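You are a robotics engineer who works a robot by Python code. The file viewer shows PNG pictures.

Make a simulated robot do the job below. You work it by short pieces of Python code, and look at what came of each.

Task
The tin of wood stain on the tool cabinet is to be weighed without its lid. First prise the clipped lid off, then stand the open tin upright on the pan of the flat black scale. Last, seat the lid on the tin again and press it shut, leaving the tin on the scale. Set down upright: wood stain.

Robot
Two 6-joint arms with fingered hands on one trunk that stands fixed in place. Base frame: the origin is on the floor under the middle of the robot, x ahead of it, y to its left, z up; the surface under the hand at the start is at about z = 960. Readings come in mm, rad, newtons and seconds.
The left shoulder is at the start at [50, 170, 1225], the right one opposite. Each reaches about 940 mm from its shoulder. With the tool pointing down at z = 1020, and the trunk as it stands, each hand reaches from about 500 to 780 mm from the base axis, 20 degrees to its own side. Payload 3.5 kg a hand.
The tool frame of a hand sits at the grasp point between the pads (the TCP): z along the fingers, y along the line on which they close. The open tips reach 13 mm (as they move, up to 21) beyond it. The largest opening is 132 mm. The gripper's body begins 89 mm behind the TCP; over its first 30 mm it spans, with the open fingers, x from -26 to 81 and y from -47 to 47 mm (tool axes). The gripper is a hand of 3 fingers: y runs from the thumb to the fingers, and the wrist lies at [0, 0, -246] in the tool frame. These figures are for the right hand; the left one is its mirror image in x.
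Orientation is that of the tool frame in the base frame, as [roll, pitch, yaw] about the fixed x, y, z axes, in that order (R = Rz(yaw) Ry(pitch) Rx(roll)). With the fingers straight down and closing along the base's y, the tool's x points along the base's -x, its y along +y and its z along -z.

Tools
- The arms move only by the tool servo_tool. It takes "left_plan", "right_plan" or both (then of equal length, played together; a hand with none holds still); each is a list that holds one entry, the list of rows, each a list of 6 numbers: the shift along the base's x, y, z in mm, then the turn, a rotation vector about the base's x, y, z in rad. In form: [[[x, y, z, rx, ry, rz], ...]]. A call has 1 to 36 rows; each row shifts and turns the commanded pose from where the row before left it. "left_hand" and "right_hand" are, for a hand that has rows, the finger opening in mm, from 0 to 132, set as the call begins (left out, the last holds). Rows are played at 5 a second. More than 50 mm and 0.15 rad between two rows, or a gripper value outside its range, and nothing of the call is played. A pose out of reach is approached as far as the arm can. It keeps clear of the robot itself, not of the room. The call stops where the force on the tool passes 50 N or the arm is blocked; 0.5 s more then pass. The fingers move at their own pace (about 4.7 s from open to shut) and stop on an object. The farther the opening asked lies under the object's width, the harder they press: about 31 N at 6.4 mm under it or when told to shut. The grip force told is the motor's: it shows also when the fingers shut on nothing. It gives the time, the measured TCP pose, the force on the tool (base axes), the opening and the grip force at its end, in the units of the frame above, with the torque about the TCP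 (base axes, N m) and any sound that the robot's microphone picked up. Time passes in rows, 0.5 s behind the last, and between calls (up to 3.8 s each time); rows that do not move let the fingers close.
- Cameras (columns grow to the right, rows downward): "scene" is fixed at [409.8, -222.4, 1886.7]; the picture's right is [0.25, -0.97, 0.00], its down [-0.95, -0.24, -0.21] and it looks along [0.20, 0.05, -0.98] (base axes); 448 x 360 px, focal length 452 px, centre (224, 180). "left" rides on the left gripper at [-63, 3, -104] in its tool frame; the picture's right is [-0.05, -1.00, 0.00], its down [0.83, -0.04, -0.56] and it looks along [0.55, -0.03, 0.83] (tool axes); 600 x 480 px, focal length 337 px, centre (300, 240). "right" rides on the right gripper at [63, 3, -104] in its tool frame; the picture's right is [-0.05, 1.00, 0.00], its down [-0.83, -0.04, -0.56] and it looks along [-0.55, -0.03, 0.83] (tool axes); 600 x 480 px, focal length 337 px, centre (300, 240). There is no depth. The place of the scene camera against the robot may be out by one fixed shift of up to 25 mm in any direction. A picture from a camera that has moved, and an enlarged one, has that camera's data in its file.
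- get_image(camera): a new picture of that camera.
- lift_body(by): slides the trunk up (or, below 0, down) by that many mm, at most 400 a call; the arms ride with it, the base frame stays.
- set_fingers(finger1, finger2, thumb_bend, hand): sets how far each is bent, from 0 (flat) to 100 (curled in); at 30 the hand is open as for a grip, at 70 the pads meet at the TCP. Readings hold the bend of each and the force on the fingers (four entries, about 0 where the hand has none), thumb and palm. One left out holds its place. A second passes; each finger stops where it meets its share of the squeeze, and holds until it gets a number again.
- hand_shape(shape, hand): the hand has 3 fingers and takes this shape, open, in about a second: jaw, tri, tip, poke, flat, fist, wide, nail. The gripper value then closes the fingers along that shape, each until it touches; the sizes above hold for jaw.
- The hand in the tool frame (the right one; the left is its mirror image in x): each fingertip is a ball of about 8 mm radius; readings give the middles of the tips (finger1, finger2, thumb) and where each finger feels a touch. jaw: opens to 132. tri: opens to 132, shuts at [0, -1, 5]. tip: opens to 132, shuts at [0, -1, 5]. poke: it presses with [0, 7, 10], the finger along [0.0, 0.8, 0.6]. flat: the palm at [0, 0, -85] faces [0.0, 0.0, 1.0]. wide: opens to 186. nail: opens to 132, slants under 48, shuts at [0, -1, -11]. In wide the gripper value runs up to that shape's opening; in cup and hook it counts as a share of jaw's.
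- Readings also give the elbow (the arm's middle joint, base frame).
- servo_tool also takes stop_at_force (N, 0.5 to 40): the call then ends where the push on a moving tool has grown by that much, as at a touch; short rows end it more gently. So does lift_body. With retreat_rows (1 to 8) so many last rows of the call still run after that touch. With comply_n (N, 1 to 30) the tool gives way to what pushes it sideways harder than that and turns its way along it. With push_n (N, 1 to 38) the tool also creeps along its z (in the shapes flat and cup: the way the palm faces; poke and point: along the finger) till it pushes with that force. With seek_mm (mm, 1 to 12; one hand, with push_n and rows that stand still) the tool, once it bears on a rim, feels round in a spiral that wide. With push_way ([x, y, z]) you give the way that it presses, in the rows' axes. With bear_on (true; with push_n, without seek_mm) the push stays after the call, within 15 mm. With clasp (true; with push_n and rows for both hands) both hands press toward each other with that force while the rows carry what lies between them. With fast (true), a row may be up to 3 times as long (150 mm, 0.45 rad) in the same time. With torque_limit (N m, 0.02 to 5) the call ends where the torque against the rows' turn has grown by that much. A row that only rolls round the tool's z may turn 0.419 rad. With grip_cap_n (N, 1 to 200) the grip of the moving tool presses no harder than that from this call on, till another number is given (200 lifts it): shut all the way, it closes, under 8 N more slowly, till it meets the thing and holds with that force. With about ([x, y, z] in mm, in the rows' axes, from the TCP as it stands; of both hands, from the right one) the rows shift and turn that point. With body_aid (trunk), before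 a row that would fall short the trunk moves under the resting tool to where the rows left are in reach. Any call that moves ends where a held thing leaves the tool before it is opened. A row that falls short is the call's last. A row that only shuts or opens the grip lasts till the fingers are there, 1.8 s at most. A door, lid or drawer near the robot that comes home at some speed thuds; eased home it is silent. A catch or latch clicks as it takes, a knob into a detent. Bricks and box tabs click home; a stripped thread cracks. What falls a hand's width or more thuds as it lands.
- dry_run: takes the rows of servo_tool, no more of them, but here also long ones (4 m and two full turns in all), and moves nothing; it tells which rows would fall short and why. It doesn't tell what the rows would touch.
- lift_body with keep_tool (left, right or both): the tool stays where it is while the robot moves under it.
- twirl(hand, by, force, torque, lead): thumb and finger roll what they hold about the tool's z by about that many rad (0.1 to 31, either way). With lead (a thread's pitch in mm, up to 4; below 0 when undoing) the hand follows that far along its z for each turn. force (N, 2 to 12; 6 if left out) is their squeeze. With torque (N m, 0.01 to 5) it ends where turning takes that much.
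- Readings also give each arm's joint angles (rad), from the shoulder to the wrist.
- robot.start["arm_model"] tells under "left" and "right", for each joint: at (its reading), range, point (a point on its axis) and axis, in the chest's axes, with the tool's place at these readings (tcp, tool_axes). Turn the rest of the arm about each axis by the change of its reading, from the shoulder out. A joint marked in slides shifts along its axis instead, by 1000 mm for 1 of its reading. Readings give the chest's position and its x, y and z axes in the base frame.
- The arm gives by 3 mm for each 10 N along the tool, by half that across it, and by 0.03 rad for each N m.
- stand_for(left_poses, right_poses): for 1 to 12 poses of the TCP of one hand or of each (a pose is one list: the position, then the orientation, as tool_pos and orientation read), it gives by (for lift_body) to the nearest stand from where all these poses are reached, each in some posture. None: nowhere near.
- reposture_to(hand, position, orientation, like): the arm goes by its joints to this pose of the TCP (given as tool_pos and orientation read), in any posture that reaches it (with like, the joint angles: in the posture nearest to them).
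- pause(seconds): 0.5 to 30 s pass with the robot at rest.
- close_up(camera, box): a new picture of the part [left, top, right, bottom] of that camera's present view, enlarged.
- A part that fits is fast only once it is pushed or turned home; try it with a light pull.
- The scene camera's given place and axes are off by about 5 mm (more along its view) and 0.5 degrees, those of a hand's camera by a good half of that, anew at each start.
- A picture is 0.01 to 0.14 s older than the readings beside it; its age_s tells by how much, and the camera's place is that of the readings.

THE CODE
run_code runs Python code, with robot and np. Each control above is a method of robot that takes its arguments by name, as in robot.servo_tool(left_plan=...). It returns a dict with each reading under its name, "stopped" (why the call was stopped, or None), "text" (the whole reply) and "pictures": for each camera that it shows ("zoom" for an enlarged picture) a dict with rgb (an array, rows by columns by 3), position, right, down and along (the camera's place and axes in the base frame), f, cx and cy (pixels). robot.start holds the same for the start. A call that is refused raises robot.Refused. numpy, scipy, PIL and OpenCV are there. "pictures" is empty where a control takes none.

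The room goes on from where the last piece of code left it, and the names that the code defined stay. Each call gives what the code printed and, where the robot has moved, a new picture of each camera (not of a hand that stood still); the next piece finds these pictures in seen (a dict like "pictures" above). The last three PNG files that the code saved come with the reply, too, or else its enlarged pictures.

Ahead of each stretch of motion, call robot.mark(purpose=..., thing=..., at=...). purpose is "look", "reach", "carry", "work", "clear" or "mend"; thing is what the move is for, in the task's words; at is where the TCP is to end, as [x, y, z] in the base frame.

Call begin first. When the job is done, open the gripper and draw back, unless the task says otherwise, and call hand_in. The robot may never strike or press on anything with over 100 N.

Request:
begin()

```text
The code runs in /workdir/runs/start0.
t: 0.0
left_tool_pos: [592.1, -2.6, 1243.0]
left_orientation: [3.141, 0.002, -3.141]
left_contact_force: [0.1, -0.4, -0.8]
left_torque: [-0.01, 0.01, 0.03]
left_opening: 131.9
left_grasp_force: 0.0
left_shape: jaw
left_bend: [30.0, 30.0, 30.0]
left_finger forces: [0.0, 0.0, 0.0, 0.0, 0.1, 0.1]
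left_fingertips: [[-11.8, 75.2, 5.2], [11.6, 73.7, 5.1], [0.4, -75.6, 4.8]]
left_joint angles: [-0.307, 2.007, 0.0, 0.206, 0.0, -2.005, 1.878]
left_elbow: [505.4, 24.6, 1446.1]
right_tool_pos: [396.2, -542.2, 1218.1]
right_orientation: [-3.138, 0.004, -3.141]
right_contact_force: [0.5, -0.2, 0.2]
right_torque: [-0.03, 0.0, 0.02]
right_opening: 132.0
right_grasp_force: 0.0
right_shape: jaw
right_bend: [30.0, 30.0, 30.0]
right_finger forces: [0.0, 0.0, 0.0, 0.0, 0.1, 0.0]
right_fingertips: [[12.4, 73.8, 5.3], [-11.5, 73.8, 4.6], [0.4, -74.6, 3.8]]
right_joint angles: [0.822, 2.016, 0.0, 0.14, 0.0, -2.011, -2.393]
right_elbow: [331.3, -472.2, 1425.6]
trunk travel left (down, up): [-710.0, 0.0]
chest position: [0.7, 0.2, 1224.7]
chest axes: [[1.0, 0.0, 0.0], [0.0, 1.0, 0.0006], [0.0, -0.0006, 1.0]]
at 0 s; pictures: scene, right, left
```

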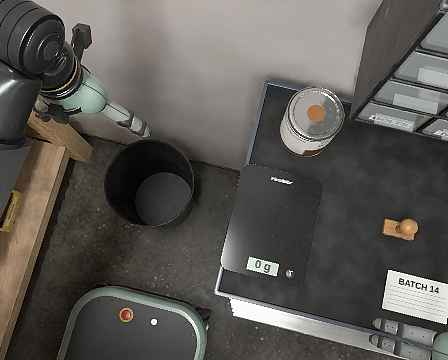

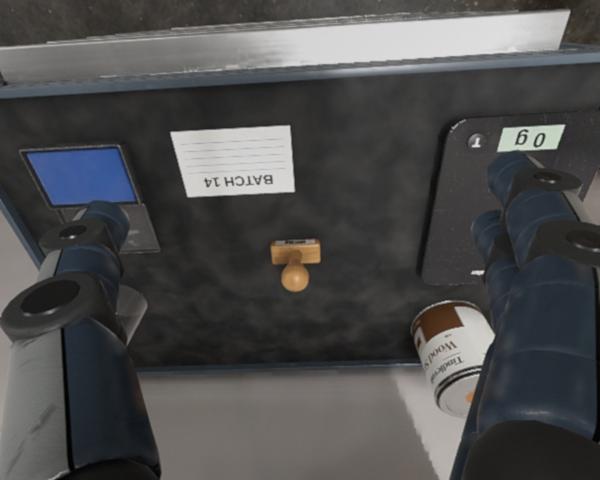

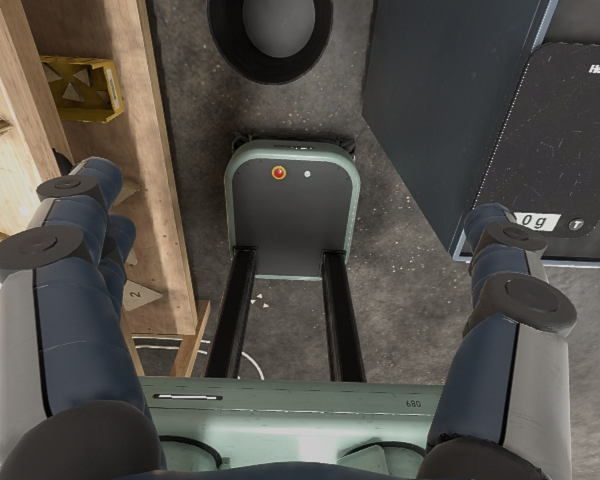

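```python
from PIL import Image
import json
print({k:v for k,v in robot.start.items() if k not in ('pictures','text')})
for c,p in robot.start['pictures'].items():
    print(c,{k:v for k,v in p.items() if k!='rgb'})
r=robot.close_up(camera='scene',box=[270,80,360,165])
print(r['text'])
z=r['pictures']['zoom']; print({k:v for k,v in z.items() if k!='rgb'}, z['rgb'].shape)
Image.fromarray(z['rgb']).save('z1.png')
r2=robot.close_up(camera='right',box=[390,285,520,425])
z2=r2['pictures']['zoom']
Image.fromarray(z2['rgb']).save('z2.png')
Image.fromarray(robot.start['pictures']['scene']['rgb']).resize((1344,1080),Image.LANCZOS).save('z3.png')
```

```text
{'stopped': None, 't': 0.0, 'left_tool_pos': [592.1, -2.6, 1243.0], 'left_orientation': [3.141, 0.002, -3.141], 'left_contact_force': [0.1, -0.4, -0.8], 'left_torque': [-0.01, 0.01, 0.03], 'left_opening': 131.9, 'left_grasp_force': 0.0, 'left_shape': 'jaw', 'left_bend': [30.0, 30.0, 30.0], 'left_finger forces': [0.0, 0.0, 0.0, 0.0, 0.1, 0.1], 'left_fingertips': [[-11.8, 75.2, 5.2], [11.6, 73.7, 5.1], [0.4, -75.6, 4.8]], 'left_joint angles': [-0.307, 2.007, 0.0, 0.206, 0.0, -2.005, 1.878], 'left_elbow': [505.4, 24.6, 1446.1], 'right_tool_pos': [396.2, -542.2, 1218.1], 'right_orientation': [-3.138, 0.004, -3.141], 'right_contact_force': [0.5, -0.2, 0.2], 'right_torque': [-0.03, 0.0, 0.02], 'right_opening': 132.0, 'right_grasp_force': 0.0, 'right_shape': 'jaw', 'right_bend': [30.0, 30.0, 30.0], 'right_finger forces': [0.0, 0.0, 0.0, 0.0, 0.1, 0.0], 'right_fingertips': [[12.4, 73.8, 5.3], [-11.5, 73.8, 4.6], [0.4, -74.6, 3.8]], 'right_joint angles': [0.822, 2.016, 0.0, 0.14, 0.0, -2.011, -2.393], 'right_elbow': [331.3, -472.2, 1425.6], 'trunk travel left (down, up)': [-710.0, 0.0], 'chest position': [0.7, 0.2, 1224.7], 'chest axes':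 [[1.0, 0.0, 0.0], [0.0, 1.0, 0.0006], [0.0, -0.0006, 1.0]], 'arm_model': {'left': {'at': [-0.3077, 2.00643, 0.00017, 0.20577, -0.00035, -2.00538, 1.87797], 'range': [[-1.8675, 1.8675], [0.66323, 2.40855], [0.0, 0.0], [0.0, 0.27925], [-2.86234, 2.86234], [-2.00713, 2.00713], [-3.00197, 3.00197]], 'point': [[50.0, 170.7, -129.4], [50.0, 170.8, 0.6], [309.2, 88.5, 127.3], [504.2, 26.5, 222.6], [504.2, 26.5, 222.6], [590.6, -0.9, 264.8], [590.7, -1.0, 199.8]], 'axis': [[0.0, 0.0006, 1.0], [-0.3029, -0.953, 0.0006], [0.0, 0.0, 0.0], [0.864, -0.2744, 0.4222], [-0.864, 0.2744, -0.4222], [-0.3028, -0.9531, 0.0003], [-0.0013, 0.0007, 1.0]], 'slides': [False, False, False, True, False, False, False], 'tcp': [590.9, -1.1, 18.5], 'tool_axes': [[-1.0, 0.0005, -0.0013], [0.0005, 1.0, -0.0007], [0.0013, -0.0007, -1.0]]}, 'right': {'at': [0.8217, 2.01551, 0.0, 0.13998, 0.0, -2.0101, -2.3925], 'range': [[-1.8675, 1.8675], [0.66323, 2.40855], [0.0, 0.0], [0.0, 0.27925], [-2.86234, 2.86234], [-2.00713, 2.00713], [-3.00197, 3.00197]], 'point': [[50.0, -169.3, -129.2], [50.0, -169.2, 0.8], [234.4, -367.5, 130.0], [332.8, -473.2, 198.9], [332.8, -473.2, 198.9], [394.3, -539.3, 242.0], [394.5, -539.6, 177.0]], 'axis': [[0.0, -0.0006, -1.0], [-0.7323, -0.681, 0.0004], [0.0, 0.0, 0.0], [0.6148, -0.6608, 0.4306], [0.6148, -0.6608, 0.4306], [-0.7323, -0.681, 0.0005], [0.0037, -0.0047, -1.0]], 'slides': [False, False, False, True, False, False, False], 'tcp': [395.2, -540.4, -4.4], 'tool_axes': [[-1.0, 0.0, -0.0037], [0.0, 1.0, -0.0047], [0.0037, -0.0047, -1.0]]}}}
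scene {'position': array([ 409.8, -222.4, 1886.7]), 'right': array([ 0.25  , -0.9683,  0.    ]), 'down': array([-0.9475, -0.2446, -0.2058]), 'along': array([ 0.1993,  0.0515, -0.9786]), 'f': 452.1, 'cx': 224.0, 'cy': 180.0, 'age_s': 0.082}
right {'position': array([ 332.6, -538.2, 1322.6]), 'right': array([ 0.0525,  0.9986, -0.0035]), 'down': array([ 0.8285, -0.0415,  0.5585]), 'along': array([ 0.5576, -0.0322, -0.8295]), 'f': 336.9, 'cx': 300.0, 'cy': 240.0, 'age_s': 0.096}
left {'position': array([6.5470e+02, 1.0000e-01, 1.3468e+03]), 'right': array([ 0.0505, -0.9987, -0.0013]), 'down': array([-0.8314, -0.0427,  0.554 ]), 'along': array([-0.5534, -0.0269, -0.8324]), 'f': 336.9, 'cx': 300.0, 'cy': 240.0, 'age_s': 0.098}
4.24 times; it has an f, cx and cy of its own
{'position': array([ 409.8, -222.4, 1886.7]), 'right': array([ 0.25  , -0.9683,  0.    ]), 'down': array([-0.9475, -0.2446, -0.2058]), 'along': array([ 0.1993,  0.0515, -0.9786]), 'f': 1914.9, 'cx': -161.4, 'cy': 423.5, 'age_s': 0.082} (360, 448, 3)
at 0 s; pictures: z1.png, z2.png, z3.png
```

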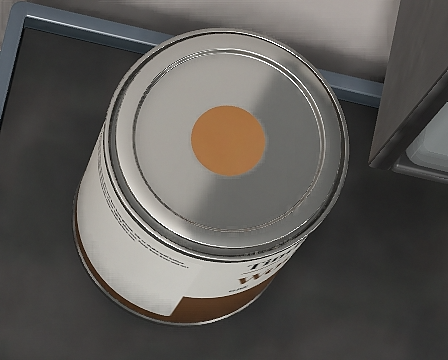

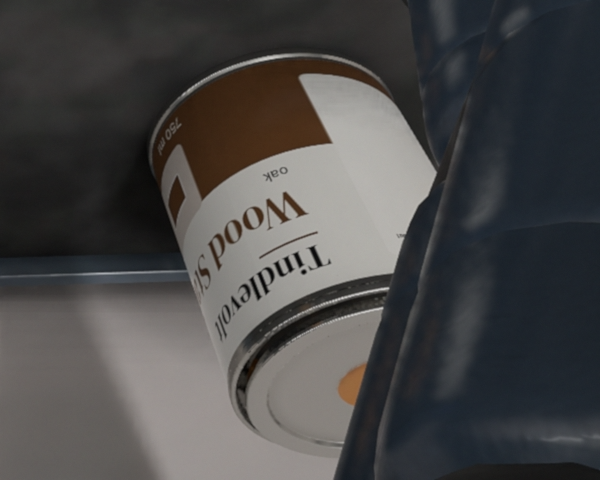

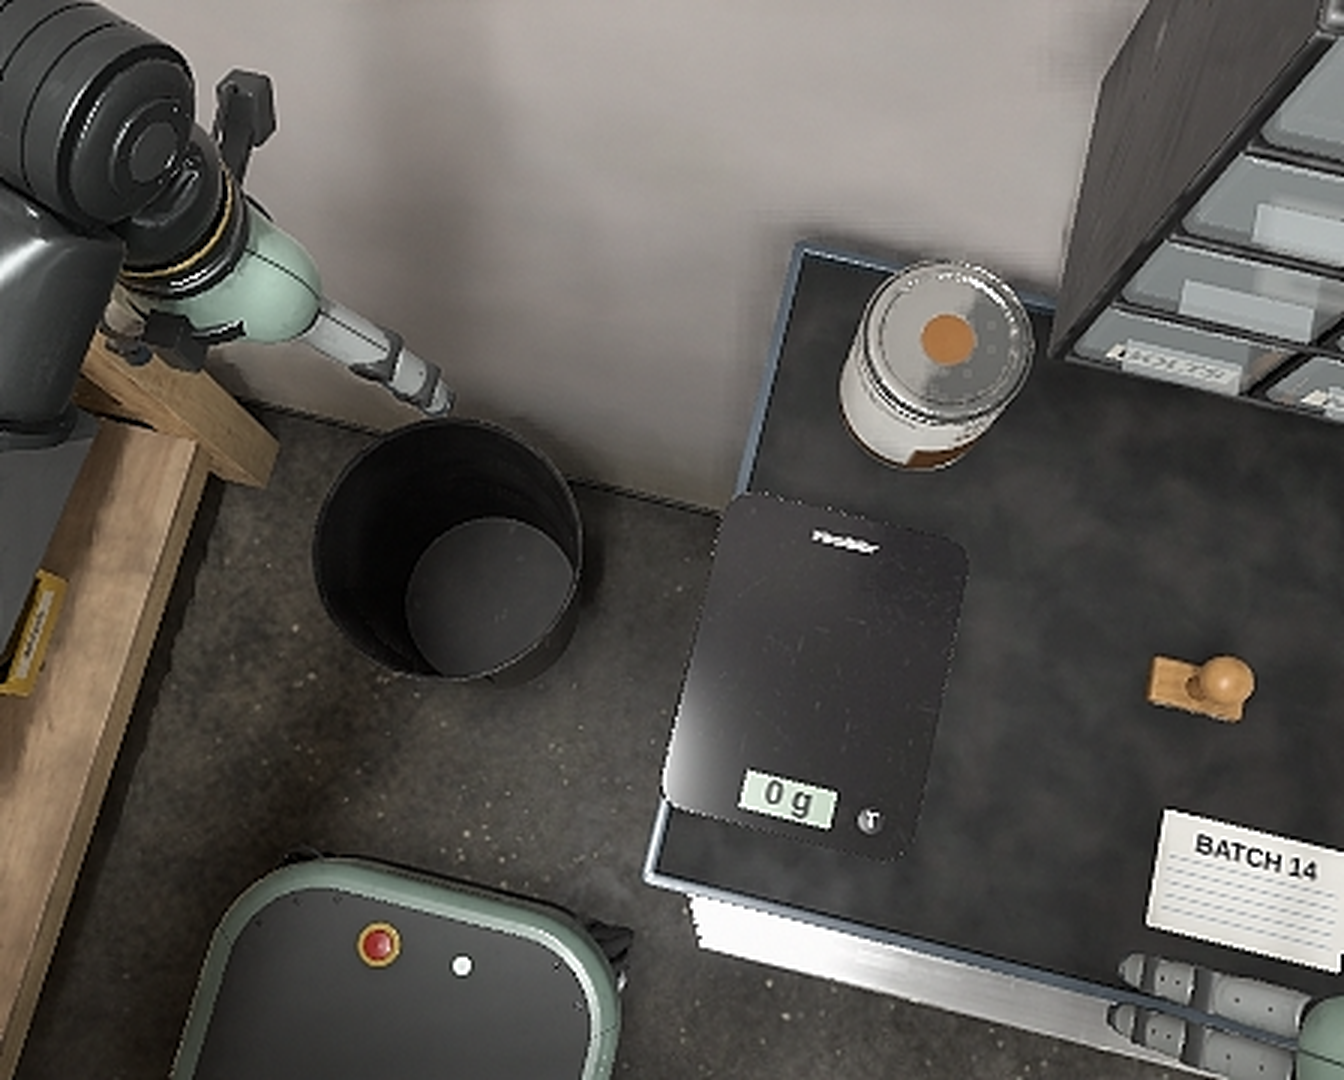

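```python
import cv2
def ray(p,u,v):
    d=np.array(p['along'])+np.array(p['right'])*(u-p['cx'])/p['f']+np.array(p['down'])*(v-p['cy'])/p['f']
    return np.array(p['position'],float),d/np.linalg.norm(d)
def onz(p,u,v,z):
    o,d=ray(p,u,v); return o+d*(z-o[2])/d[2]
def proj(p,X):
    X=np.atleast_2d(X)-np.array(p['position'])
    w=X@p['along']
    return np.stack([p['cx']+p['f']*(X@p['right'])/w,p['cy']+p['f']*(X@p['down'])/w],1)
def tri(*obs):
    A=np.zeros((3,3));b=np.zeros(3)
    for p,u,v in obs:
        o,d=ray(p,u,v);M=np.eye(3)-np.outer(d,d);A+=M;b+=M@o
    X=np.linalg.solve(A,b)
    return X,[np.linalg.norm(np.cross(X-ray(p,u,v)[0],ray(p,u,v)[1])) for p,u,v in obs]
def zoom(cam,box,name,scale=2):
    z=robot.close_up(camera=cam,box=box)['pictures']['zoom']
    im=Image.fromarray(z['rgb']); im.resize((im.width*scale,im.height*scale),Image.LANCZOS).save(name); return z
S0=robot.start['pictures']['scene'];R0=robot.start['pictures']['right'];L0=robot.start['pictures']['left']
np.set_printoptions(precision=1,suppress=True)
print('T button',tri((S0,870/3,821/3),(R0,477,142),(L0,576,224)))
print('T button',tri((R0,477,142),(L0,576,224)))
print('stamp knob',tri((S0,1225/3,681/3),(R0,295,277)))
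print('card corner',tri((S0,1165/3,809/3),(R0,295,192)))
print('card corner',tri((S0,1147/3,924/3),(R0,290,125)))
zs=zoom('scene',[272,82,362,162],'z1.png')
zr=zoom('right',[400,340,500,420],'z2.png')
zr2=zoom('right',[395,290,495,370],'z3.png')
```

```text
T button (array([ 450.2, -356.8,  975.9]), [np.float64(10.301243714483752), np.float64(5.7513818442526), np.float64(5.408338218259771)])
T button (array([ 451.9, -362.6,  977.1]), [np.float64(0.4232181782785489), np.float64(0.4232181782785212)])
stamp knob (array([ 591. , -552.9, 1009.9]), [np.float64(7.349967667515019), np.float64(7.3499676675150685)])
card corner (array([ 508.3, -549.8,  948. ]), [np.float64(7.024654598761605), np.float64(7.024654598761532)])
card corner (array([ 431. , -552.6,  938.7]), [np.float64(5.553225282604444), np.float64(5.553225282604453)])
at 0 s; pictures: z1.png, z2.png, z3.png
```

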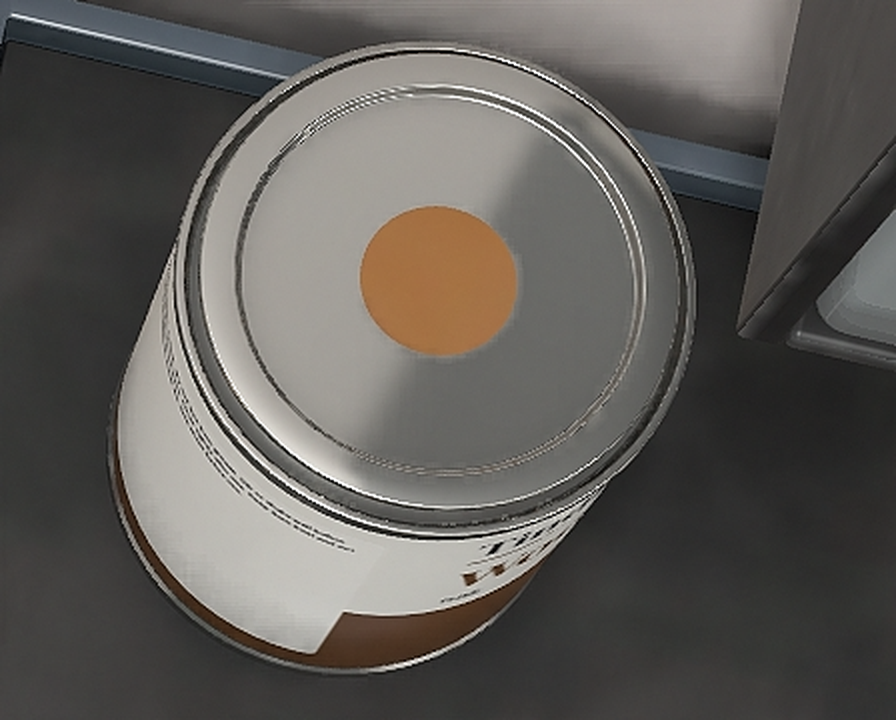

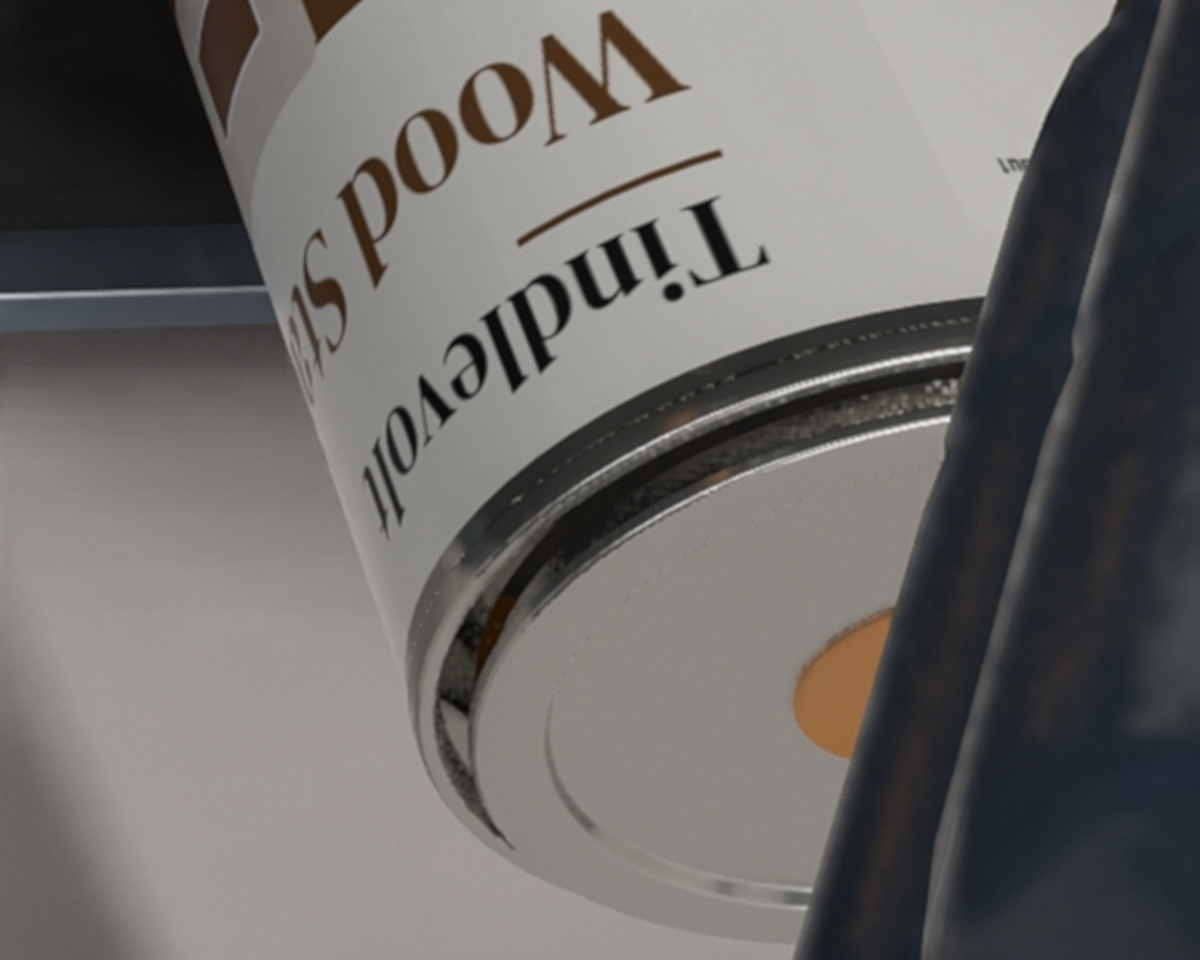

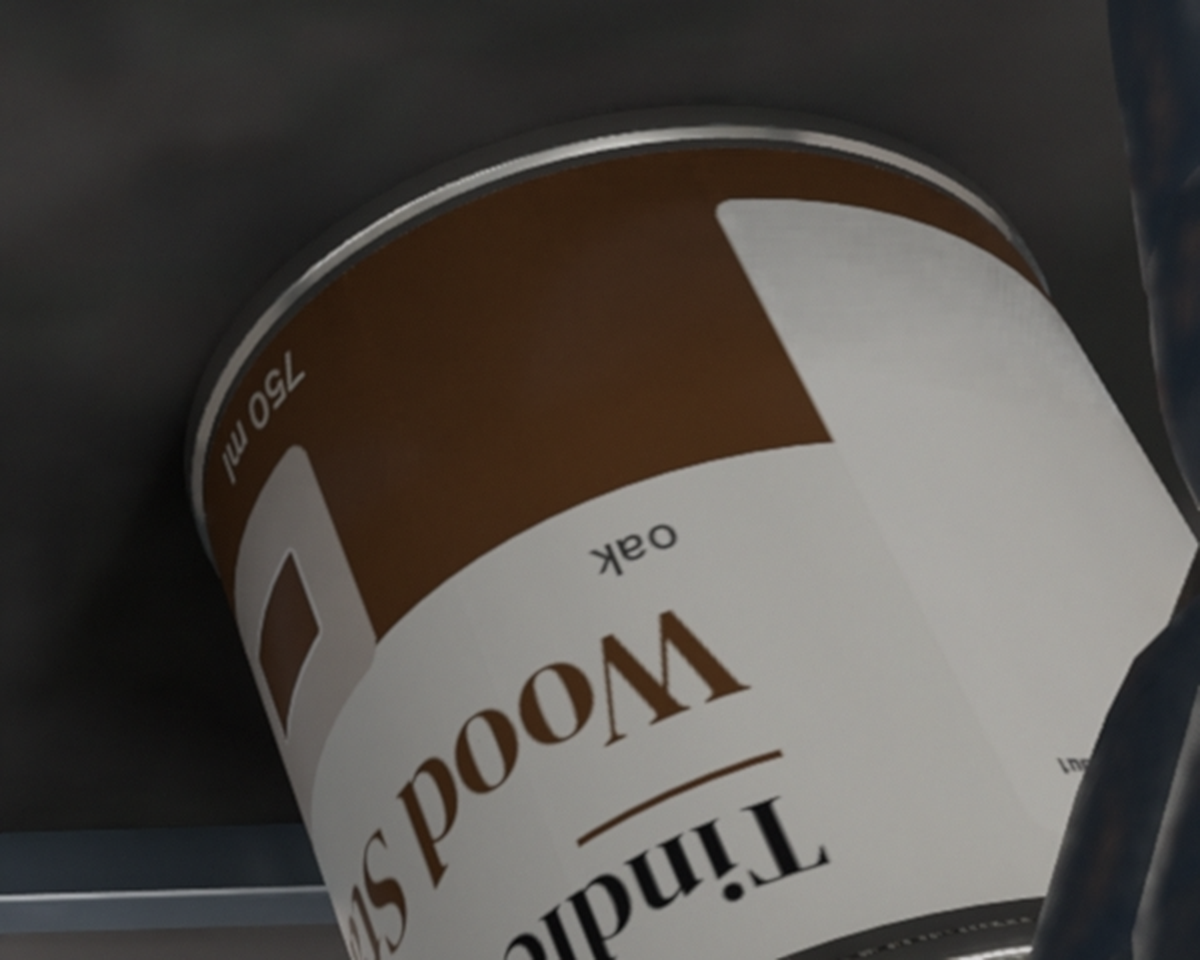

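```python
a1=zoom('scene',[215,225,315,305],'z1.png')
a2=zoom('right',[440,90,590,210],'z2.png')
a3=zoom('left',[450,160,600,280],'z3.png')
```

```text
at 0 s; pictures: z1.png, z2.png, z3.png
```

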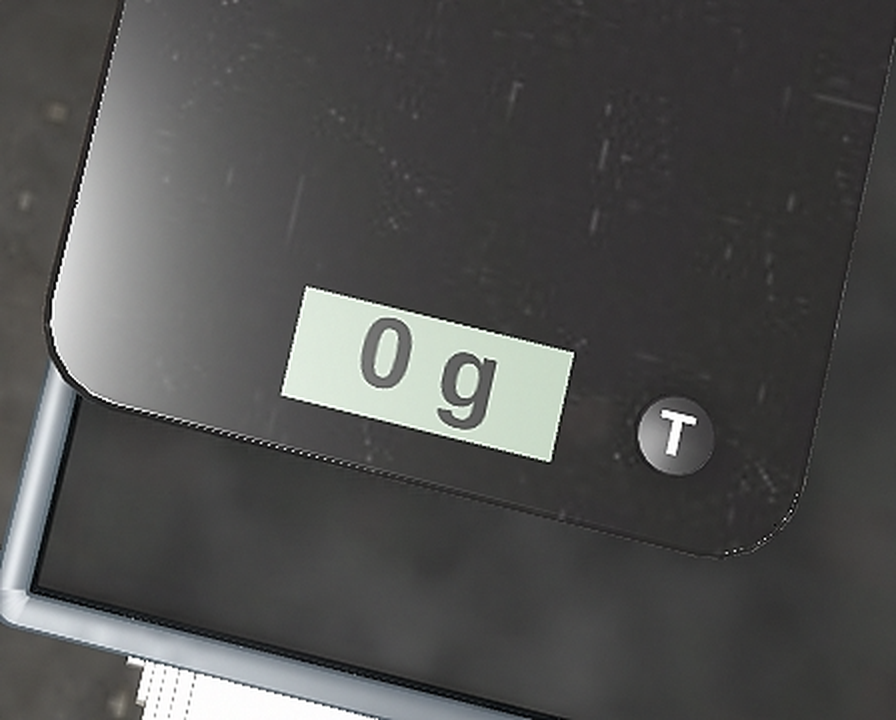

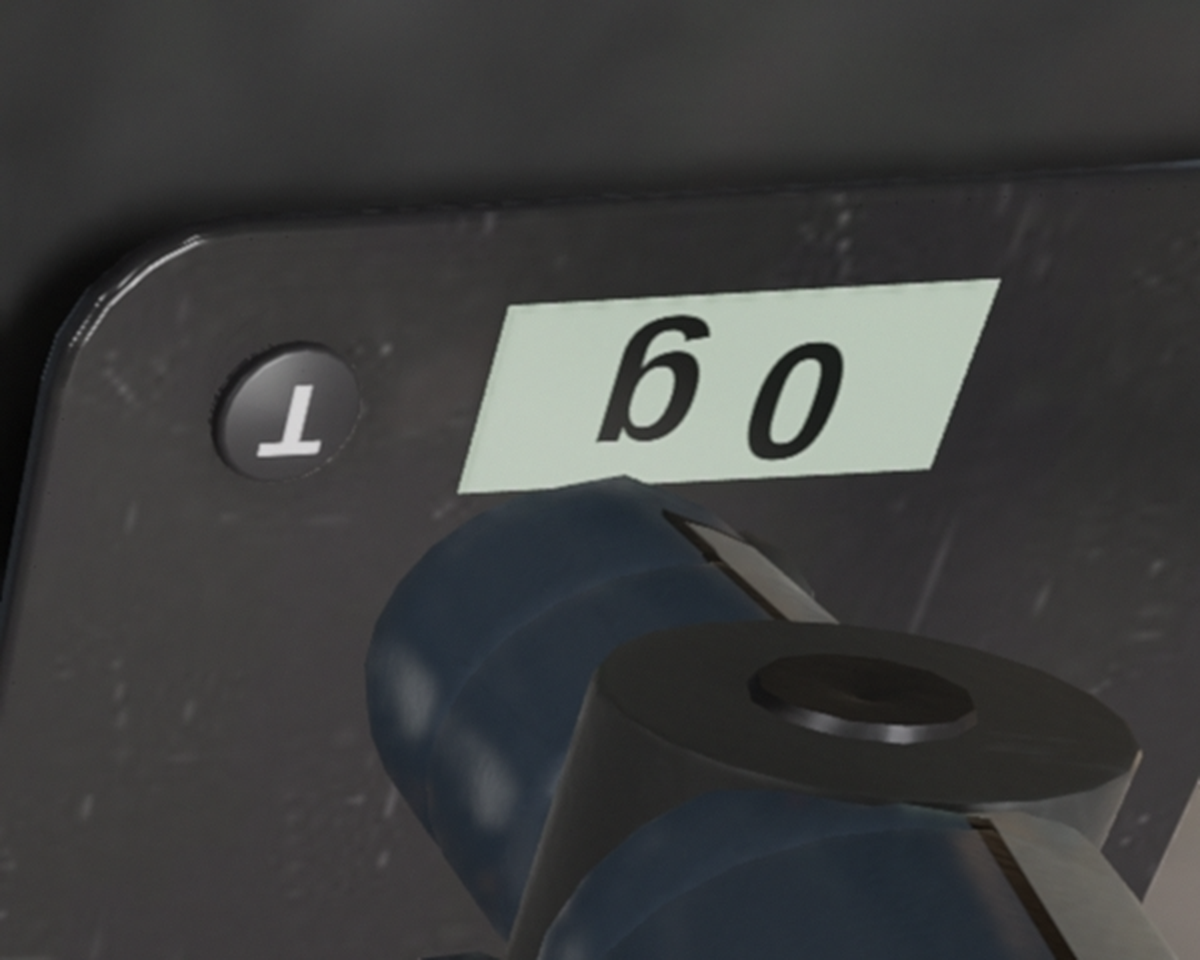

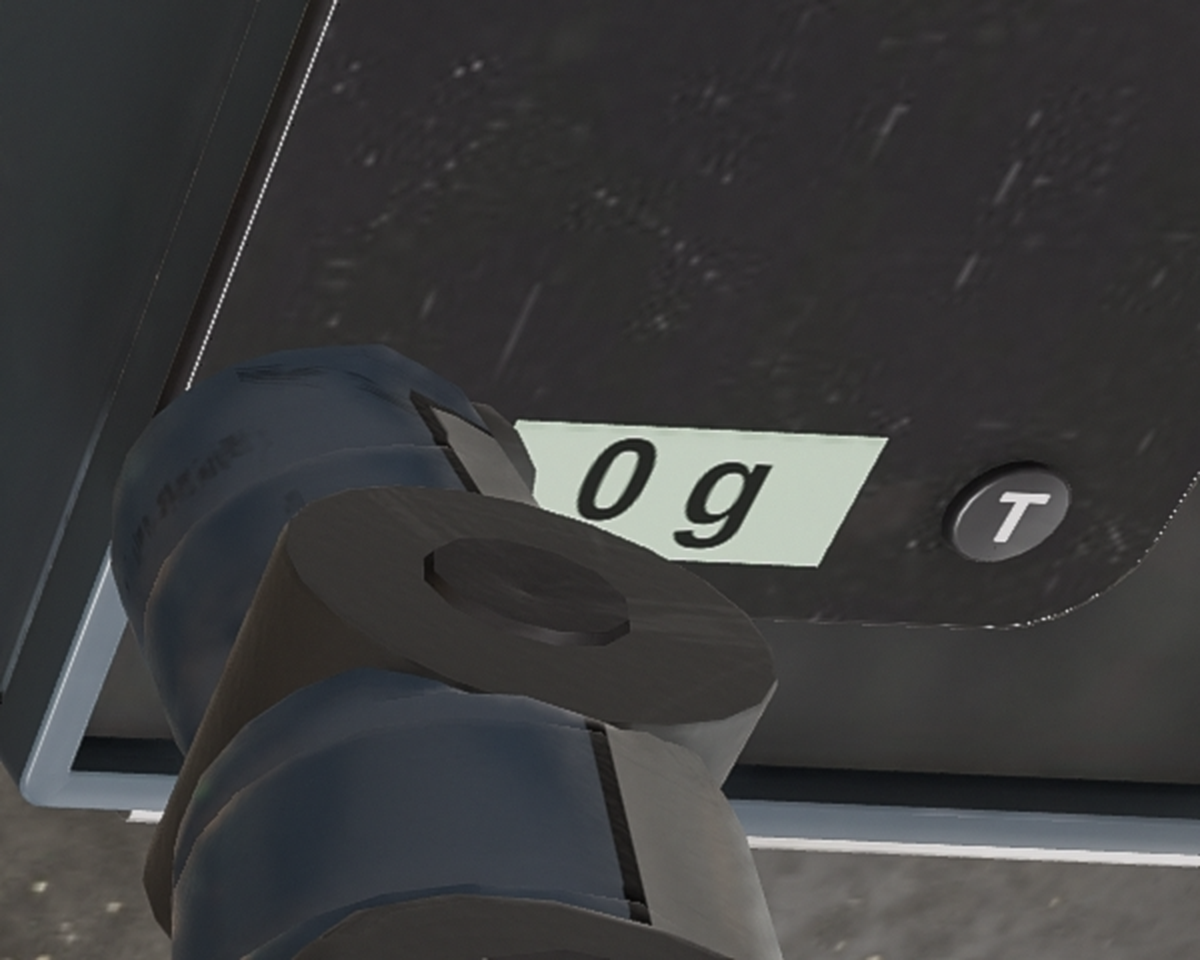

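```python
from scipy.optimize import least_squares
h=lambda u,v:(u/2,v/2)
P1,e=tri((a2,*h(458,493)),(a3,*h(889,437)));print(P1,e, onz(a1,*h(575,352),P1[2]))
P2,e=tri((a2,*h(508,306)),(a3,*h(818,566)));print(P2,e, onz(a1,*h(551,462),P2[2]))
P3,e=tri((a2,*h(931,468)),(a3,*h(517,420)));print(P3,e, onz(a1,*h(306,286),P3[2]))
# card
for s,r_ in [((1165/3,809/3),(295,192)),((1147/3,924/3),(290,125))]:
    print('card',onz(R0,*r_,960),onz(S0,*s,960))
# label corners
for z in (965,970,975,1000,1005,1010):
    print(z,onz(zr2,*h(716,203),z),onz(zs,*h(318,654),z),'|',onz(zr2,*h(833,441),z),onz(zs,*h(343,612),z))
for z in (1060,1070,1080,1090):
    print(z,onz(zs,*h(439,281),z),onz(zs,*h(360,281),z),onz(zs,*h(518,281),z),onz(zr,*h(793,703),z))
```

```text
[ 463.7 -338.3  975.9] [np.float64(0.4827002208350206), np.float64(0.4827002208351602)] [ 457.8 -322.9  975.9]
[ 439.5 -338.4  975.6] [np.float64(0.4342136683228663), np.float64(0.4342136683229692)] [ 433.3 -323.2  975.6]
[ 463.6 -278.1  976.4] [np.float64(0.09591439832460644), np.float64(0.09591439832453076)] [ 456.9 -261.8  976.4]
card [ 507.6 -554.6  960. ] [ 502.8 -539.6  960. ]
card [ 429.7 -555.1  960. ] [ 426.4 -541.4  960. ]
965 [ 703.1 -330.7  965. ] [ 691.7 -320.6  965. ] | [ 747. -307.  965.] [ 703.2 -324.1  965. ]
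970 [ 698.  -333.6  970. ] [ 690.2 -320.1  970. ] | [ 741.2 -310.2  970. ] [ 701.6 -323.5  970. ]
975 [ 692.8 -336.5  975. ] [ 688.7 -319.5  975. ] | [ 735.4 -313.5  975. ] [ 700. -323.  975.]
1000 [ 666.9 -351.  1000. ] [ 681.  -316.9 1000. ] | [ 706.4 -329.6 1000. ] [ 692.  -320.2 1000. ]
1005 [ 661.7 -353.9 1005. ] [ 679.5 -316.3 1005. ] | [ 700.6 -332.9 1005. ] [ 690.4 -319.7 1005. ]
1010 [ 656.5 -356.8 1010. ] [ 678.  -315.8 1010. ] | [ 694.8 -336.1 1010. ] [ 688.9 -319.1 1010. ]
1060 [ 749.9 -317.8 1060. ] [ 745.7 -301.4 1060. ] [ 754.2 -334.2 1060. ] [ 782.4 -334.7 1060. ]
1070 [ 745.8 -316.6 1070. ] [ 741.6 -300.4 1070. ] [ 750.  -332.8 1070. ] [ 765.2 -342.4 1070. ]
1080 [ 741.7 -315.5 1080. ] [ 737.6 -299.5 1080. ] [ 745.8 -331.5 1080. ] [ 748.1 -350.2 1080. ]
1090 [ 737.6 -314.3 1090. ] [ 733.5 -298.5 1090. ] [ 741.7 -330.1 1090. ] [ 731.  -357.9 1090. ]
at 0 s; pictures: none, as the robot has not moved
```

```python
def sh(p,d):
    q=dict(p);q['position']=np.array(p['position'])+d;return q
D=np.array([6.2,-15.5,0.])
bot_r=[(186,470),(215,370),(300,268),(400,200),(500,156),(600,132),(700,122),(800,125),(900,152),(1000,215),(1040,270)]
bot_s=[(108,450),(120,515),(160,582),(220,638),(280,666),(340,675),(400,668),(460,645),(510,606)]
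lid_r=[(478,720),(490,670),(540,605),(620,537),(700,490),(800,450),(900,424),(945,418),(520,852),(600,900),(700,932),(790,943)]
lid_s=[(201,270),(215,190),(270,107),(350,63),(430,54),(520,70),(600,120),(660,200),(677,290),(660,380),(600,463),(520,502),(440,510),(350,488),(270,432),(215,345)]
rim_s=[(176,270),(190,190),(260,95),(350,50),(430,42),(520,57),(610,110),(675,200),(696,290),(680,380)]
rim_r=[(407,700),(420,770),(470,830)]
dot_s=[(360,275),(518,285),(437,206),(441,356)]
dot_r=[(793,703),(810,665),(850,628),(885,612),(810,740),(850,758)]
def res(x):
    cx,cy,rb,zb,rl,zl,rd,dz=x
    Dd=D+np.array([-0.05,0.1,1])*dz
    o=[]
    for pts,p,z,r_ in [(bot_r,zr2,zb,rb),(bot_s,sh(zs,Dd),zb,rb),(lid_r,zr,zl,rl),(lid_s,sh(zs,Dd),zl,rl),(dot_s,sh(zs,Dd),zl,rd),(dot_r,zr,zl,rd)]:
        for u,v in pts:
            X=onz(p,u/2,v/2,z);o.append(np.hypot(X[0]-cx,X[1]-cy)-r_)
    o.append(dz/15)
    return o
f=least_squares(res,[748,-331,52,960,48,1078,16,0]);print(f.x,np.abs(f.fun).max());print(f.fun)
Sc=sh(S0,D)
for n,(u,v,z) in dict(sc1=(735,490,976),sc2=(973,540,976),sc3=(912,866,976),sc4=(660,800,976),cabFL=(797,242,970),cabNL=(645,882,970),dr_bot=(1050,358,960),dr2=(1344,420,960),wallfloor=(720,515,0),wallfloor2=(250,400,0),stamp=(1195,690,975)).items():
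    print(n,onz(Sc,u/3,v/3,z))
for z in (1100,1150,1200,1250,1300,1350): print(z,onz(Sc,1315/3,30/3,z),onz(Sc,1100/3,85/3,z))
for z in (1068,1072,1076):
    print(z,[round(float(np.hypot(*(onz(sh(zs,D),u/2,v/2,z)[:2]-f.x[:2]))),1) for u,v in rim_s],[round(float(np.hypot(*(onz(zr,u/2,v/2,z)[:2]-f.x[:2]))),1) for u,v in rim_r])
```

```text
[ 750.9 -331.3   54.8  957.7   50.5 1077.1   16.8    3.3] 1.3294134136443088
[ 0.5  0.4  0.3  0.2  0.2 -0.3 -0.5 -0.2 -0.4 -0.2  0.   0.7  0.4 -0.5
 -0.   0.2  0.  -0.3 -0.3 -0.4 -0.8 -0.2 -0.5 -0.3 -0.  -0.1 -0.5 -1.
 -0.  -0.2  0.4  0.7 -0.4  0.1  1.   0.8 -0.1  0.1 -0.2  0.1 -0.4  0.1
  1.2  0.8  0.4 -0.1 -0.5 -0.6 -0.2 -0.2 -0.7  0.4 -0.   0.3  1.1  1.1
 -0.5 -1.3  0.2]
sc1 [ 646.6 -223.3  976. ]
sc2 [ 653.1 -390.   976. ]
sc3 [ 430.  -396.1  976. ]
sc4 [ 429.8 -226.1  976. ]
cabFL [ 838.8 -222.2  970. ]
cabNL [ 376.3 -229.8  970. ]
dr_bot [ 802.  -418.7  960. ]
dr2 [ 808.7 -630.3  960. ]
wallfloor [ 852.7 -195.8    0. ]
wallfloor2 [848.2 507.1   0. ]
stamp [ 589.8 -555.6  975. ]
1100 [1004.4 -513.4 1100. ] [ 931.5 -386.7 1100. ]
1150 [ 967.  -495.9 1150. ] [ 898.8 -377.2 1150. ]
1200 [ 929.6 -478.4 1200. ] [ 866.  -367.8 1200. ]
1250 [ 892.2 -460.9 1250. ] [ 833.2 -358.3 1250. ]
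1300 [ 854.8 -443.3 1300. ] [ 800.5 -348.8 1300. ]
1350 [ 817.4 -425.8 1350. ] [ 767.7 -339.4 1350. ]
1068 [54.3, 55.3, 56.0, 56.1, 55.8, 56.4, 56.6, 56.2, 56.0, 55.4] [54.5, 56.7, 58.5]
1072 [54.8, 55.2, 55.1, 54.6, 54.0, 54.5, 54.7, 54.6, 54.9, 54.9] [55.4, 55.7, 55.5]
1076 [55.4, 55.2, 54.3, 53.2, 52.3, 52.5, 52.7, 53.1, 53.8, 54.5] [57.2, 55.6, 53.6]
at 0 s; pictures: none, as the robot has not moved
```

```python
from scipy.spatial.transform import Rotation as Ro, Slerp
np.set_printoptions(precision=2,suppress=True)
st=robot.start
def pose(r,hd): return np.array(r[hd+'_tool_pos'],float),Ro.from_euler('xyz',r[hd+'_orientation'])
pR,RR=pose(st,'right');pL,RL=pose(st,'left')
def intool(p,u,v,P,R,x):
    o,d=ray(p,u,v);o=R.inv().apply(o-P);d=R.inv().apply(d);return o+d*(x-o[0])/d[0]
for x in (9,11,13):
    print('thumb',intool(R0,70,231,pR,RR,x),intool(R0,48,296,pR,RR,x),'f',intool(R0,548,177,pR,RR,x+12),intool(R0,590,238,pR,RR,x+12))
print('unit corner',onz(Sc,1050/3,358/3,1225),onz(Sc,1344/3,420/3,1225))
chest=np.array(st['chest position'])
def fk(hd,q):
    m=st['arm_model'][hd];P=np.array(m['tcp'],float);R=np.array(m['tool_axes']).T
    for i in range(6,-1,-1):
        dq=q[i]-m['at'][i];a=np.array(m['axis'][i]);pt=np.array(m['point'][i])
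        if m['slides'][i]:P=P+a*1000*dq
        elif np.linalg.norm(a)>0:
            M=Ro.from_rotvec(a*dq).as_matrix();P=pt+M@(P-pt);R=M@R
    return P+chest,Ro.from_matrix(R)
def ik(hd,P,R,q0):
    def f(x):
        q=np.insert(x,2,0);p,r=fk(hd,q);return np.r_[(p-P)/300,(r*R.inv()).as_rotvec()]
    s=least_squares(f,np.delete(q0,2));return np.insert(s.x,2,0)
def sideR(az,pitch):
    a,p=np.radians([az,pitch]);z=np.array([np.cos(a)*np.cos(p),np.sin(a)*np.cos(p),-np.sin(p)]);y=np.array([-np.sin(a),np.cos(a),0])
    return Ro.from_matrix(np.c_[np.cross(y,z),y,z])
def downR(yaw): return Ro.from_euler('z',yaw,degrees=True)*Ro.from_matrix(np.diag([-1.,1,-1]))
for az in (-50,-55,-60):
    Rg=sideR(az,10);T=np.array([750.5,-331,1022]);zt=Rg.apply([0,0,1])
    q=np.array(st['arm_model']['left']['at']);sl=Slerp([0,1],Ro.concatenate([RL,Rg]));pre=T-zt*110
    for s in np.linspace(0,1,9)[1:]:
        q=ik('left',pL+(pre-pL)*s,sl(s),q)
    print(az,'pre',pre,q);q=ik('left',T,Rg,q);print(' grip',q);q=ik('left',np.array([550,-309,1060]),Rg,q);print(' scale',q)
Image.fromarray(robot.close_up(camera='scene',box=[0,0,180,144])['pictures']['zoom']['rgb']).resize((896,720),Image.LANCZOS).save('z1.png')
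Image.fromarray(robot.close_up(camera='scene',box=[248,0,448,160])['pictures']['zoom']['rgb']).resize((896,720),Image.LANCZOS).save('z2.png')
```

```text
thumb [  9.   -73.93 -12.26] [  9.   -61.41 -43.38] f [ 21.    72.4  -14.66] [ 21.    62.52 -45.56]
thumb [ 11.   -71.07 -15.68] [ 11.   -59.   -45.64] f [ 23.    69.14 -18.93] [ 23.    59.73 -48.37]
thumb [ 13.   -68.2  -19.09] [ 13.   -56.6  -47.91] f [ 25.    65.88 -23.2 ] [ 25.    56.94 -51.17]
unit corner [ 691.62 -367.   1225.  ] [ 696.42 -518.06 1225.  ]
-50 pre [ 680.87 -248.02 1041.1 ] [-0.46  1.31  0.    0.13  1.73 -0.41 -0.25]
 grip [-0.53  1.32  0.    0.23  1.75 -0.35 -0.25]
 scale [-0.71  1.31  0.    0.05  2.06 -0.18 -0.53]
-55 pre [ 688.37 -242.26 1041.1 ] [-0.41  1.32  0.    0.14  1.65 -0.55 -0.2 ]
 grip [-0.5   1.32  0.    0.24  1.68 -0.46 -0.2 ]
 scale [-0.66  1.31  0.    0.05  1.83 -0.3  -0.32]
-60 pre [ 696.34 -237.18 1041.1 ] [-0.36  1.32  0.    0.16  1.6  -0.67 -0.18]
 grip [-0.47  1.33  0.    0.25  1.62 -0.57 -0.18]
 scale [-0.62  1.31  0.    0.06  1.72 -0.43 -0.24]
at 0 s; pictures: z1.png, z2.png
```

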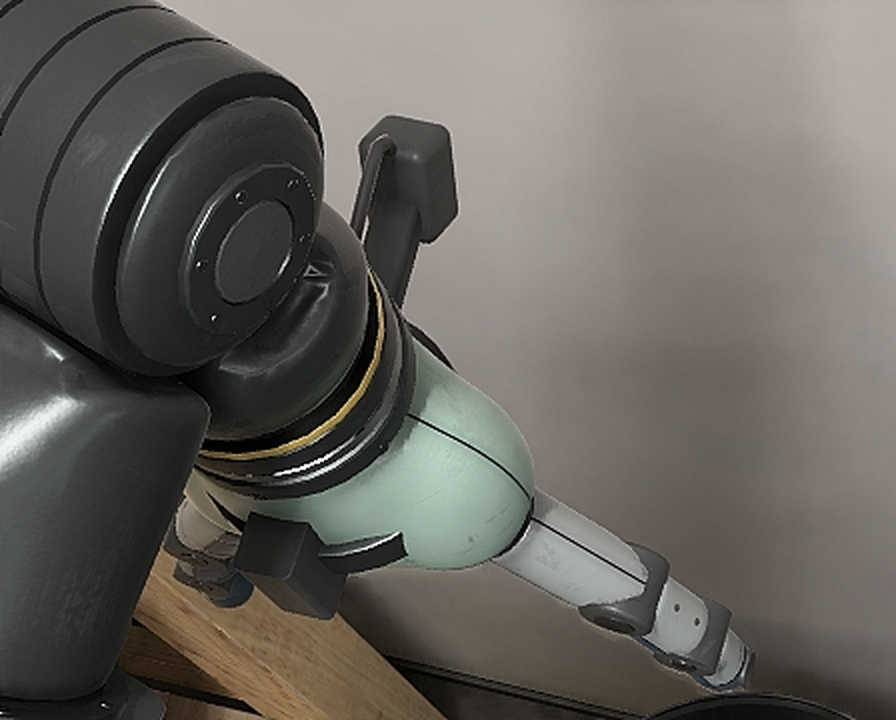

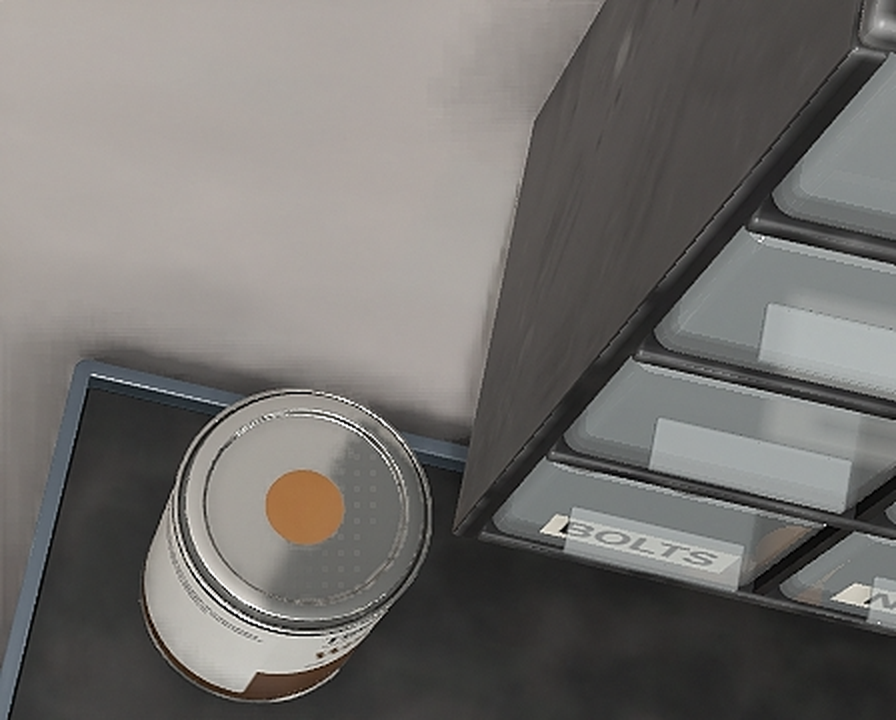

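```python
k=180/896
for name,(u,v) in dict(box=(290,565),boxlow=(335,615),boxtop=(240,565),brk=(402,548),cam=(425,180),wristcap=(255,250),thumbtip=(728,668)).items():
    print(name,[ (RL.inv().apply(onz(Sc,u*k,v*k,z)-pL)).round() for z in (1240,1330,1350,1370,1390,1410,1490)])
def rows_path(P0,R0_,pts,Rs=None,step=40,rstep=0.12,n=None,ease=True):
    # smooth path through pts (Catmull/pchip), orientation slerp to Rs
    from scipy.interpolate import PchipInterpolator
    pts=np.array([P0]+list(pts),float)
    d=np.r_[0,np.cumsum(np.linalg.norm(np.diff(pts,axis=0),axis=1))+1e-6*np.arange(1,len(pts))]
    R1=Rs if Rs is not None else R0_
    ang=(R1*R0_.inv()).magnitude()
    if n is None:n=max(2,int(np.ceil(max(d[-1]/step,ang/rstep)*(1.3 if ease else 1))))
    w=np.ones(n)
    if ease:
        m=max(1,n//4)
        for i in range(m):w[i]=w[-1-i]=(i+1)/(m+1)
    s=np.r_[0,np.cumsum(w)]/w.sum();s[-1]=1
    P=PchipInterpolator(d/d[-1],pts)(s);Rr=Slerp([0,1],Ro.concatenate([R0_,R1]))(s)
    return [list(map(float,np.r_[P[i+1]-P[i],(Rr[i+1]*Rr[i].inv()).as_rotvec()])) for i in range(n)]
RgL=sideR(-55,12);T=np.array([750.5,-331,1024]);ztL=RgL.apply([0,0,1])
pre=T-ztL*115
rows=rows_path(pL,RL,[pre+np.array([-45,90,75]),pre],RgL)
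print(len(rows),pre);print(robot.dry_run(left_plan=[rows])['text'])
```

```text
box [array([ 8., 66.,  3.]), array([ 31.,  25., -87.]), array([  36.,   15., -107.]), array([  41.,    6., -127.]), array([  46.,   -3., -147.]), array([  52.,  -13., -167.]), array([  72.,  -50., -247.])]
boxlow [array([19., 48.,  3.]), array([ 41.,   9., -87.]), array([  46.,    0., -107.]), array([  51.,   -9., -127.]), array([  55.,  -17., -147.]), array([  60.,  -26., -167.]), array([  79.,  -61., -247.])]
boxtop [array([11., 81.,  3.]), array([ 34.,  37., -87.]), array([  39.,   27., -107.]), array([  44.,   18., -127.]), array([  49.,    8., -147.]), array([  54.,   -2., -167.]), array([  75.,  -41., -247.])]
brk [array([-6., 35.,  3.]), array([ 19.,  -2., -87.]), array([  25.,  -11., -107.]), array([  30.,  -19., -127.]), array([  36.,  -27., -147.]), array([  42.,  -36., -167.]), array([  64.,  -69., -247.])]
cam [array([-124.,   66.,    3.]), array([-83.,  25., -87.]), array([ -73.,   15., -107.]), array([ -64.,    6., -127.]), array([ -55.,   -3., -147.]), array([ -46.,  -13., -167.]), array([  -9.,  -50., -247.])]
wristcap [array([-88., 110.,   3.]), array([-52.,  62., -87.]), array([ -43.,   52., -107.]), array([ -35.,   41., -127.]), array([ -27.,   30., -147.]), array([ -19.,   20., -167.]), array([  14.,  -23., -247.])]
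thumbtip [array([  6., -71.,   3.]), array([ 29., -94., -87.]), array([  35.,  -99., -107.]), array([  40., -104., -127.]), array([  45., -109., -147.]), array([  50., -114., -167.]), array([  71., -135., -247.])]
18 [ 685.98 -238.86 1047.91]
every row is in reach
left fingertips at the last pose, as now bent (base frame): [[750.0, -201.0, 1058.0], [747.0, -197.0, 1035.0], [626.0, -284.0, 1047.0]]
at 0 s; pictures: scene
```

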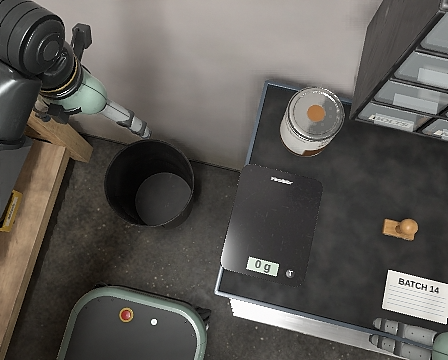

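```python
def brief(r,hs=('left','right')):
    print('t',r.get('t'),'stopped',r['stopped'])
    for hd in hs:
        print(hd,{k[len(hd)+1:]:v for k,v in r.items() if k.startswith(hd+'_') and k not in (hd+'_elbow',)})
    print({k:v for k,v in r.items() if not k.startswith(('left_','right_')) and k not in('text','pictures','t','stopped','chest axes')})
robot.mark(purpose='reach',thing='tin of wood stain',at=[float(x) for x in T])
r=robot.servo_tool(left_plan=[rows],left_hand=132)
cL=(pre.copy(),RgL)
brief(r)
```

```text
t 5.2 stopped None
left {'tool_pos': [683.2, -236.7, 1048.5], 'orientation': [-3.135, 1.361, 2.189], 'contact_force': [-0.1, 1.0, 0.6], 'torque': [0.01, -0.02, -0.03], 'opening': 131.9, 'grasp_force': 0.1, 'shape': 'jaw', 'bend': [30.0, 30.0, 30.0], 'finger forces': [0.0, 0.1, 0.0, 0.0, 0.0, 0.0], 'fingertips': [[-11.8, 75.2, 5.2], [11.6, 73.7, 5.1], [0.4, -75.6, 4.8]], 'joint angles': [-0.398, 1.344, 0.0, 0.131, 1.543, -0.546, -0.094]}
right {'tool_pos': [395.9, -542.0, 1218.0], 'orientation': [-3.138, 0.004, -3.141], 'contact_force': [-0.2, -0.6, 0.3], 'torque': [-0.01, 0.0, 0.01], 'opening': 132.0, 'grasp_force': 0.0, 'shape': 'jaw', 'bend': [30.0, 30.0, 30.0], 'finger forces': [0.0, 0.1, 0.0, 0.1, 0.0, 0.0], 'fingertips': [[12.4, 73.8, 5.3], [-11.5, 73.8, 4.6], [0.4, -74.6, 3.8]], 'joint angles': [0.822, 2.016, 0.0, 0.14, 0.0, -2.011, -2.393]}
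{"left joints allow a turn about the tool's z of": [2.793, -2.967], 'trunk travel left (down, up)': [-710.0, 0.0], 'chest position': [0.7, 0.1, 1224.7]}
at 5 s; pictures: scene, left
```

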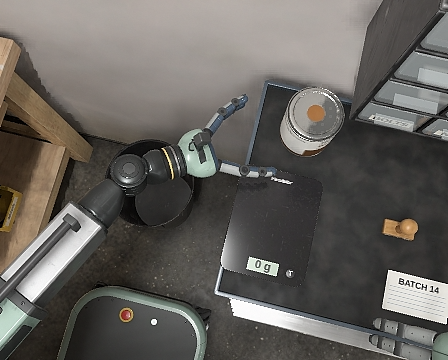

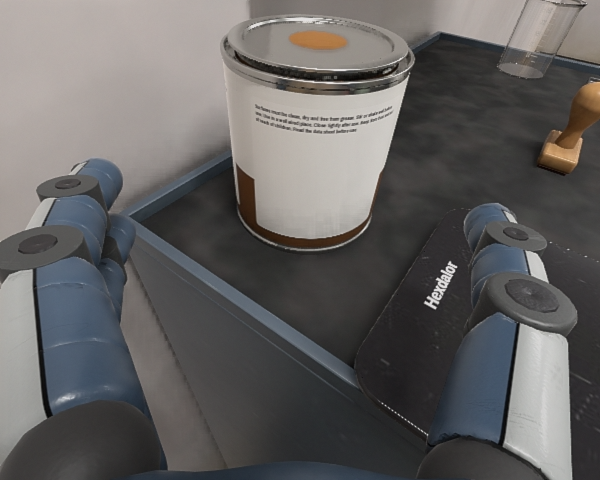

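```python
b1=zoom('left',[210,0,425,172],'z1.png')
b2=zoom('left',[210,0,310,80],'z2.png')
b3=zoom('left',[210,110,410,270],'z3.png')
print({k:v for k,v in b1.items() if k!='rgb'})
print({k:v for k,v in seen['left'].items() if k!='rgb'})
rr=robot.get_image(camera='left');print(rr['text']); L1=rr['pictures']['left']
```

```text
{'position': array([ 636.4, -162.2, 1132.1]), 'right': array([-0.81, -0.58,  0.05]), 'down': array([-0.45,  0.56, -0.7 ]), 'along': array([ 0.38, -0.59, -0.71]), 'f': 940.2, 'cx': 251.2, 'cy': 669.8, 'age_s': 0.105}
{'position': array([ 636.4, -162.2, 1132.1]), 'right': array([-0.81, -0.58,  0.05]), 'down': array([-0.45,  0.56, -0.7 ]), 'along': array([ 0.38, -0.59, -0.71]), 'f': 336.9, 'cx': 300.0, 'cy': 240.0, 'age_s': 0.105}
taken
at 5 s; pictures: z1.png, z2.png, z3.png
```

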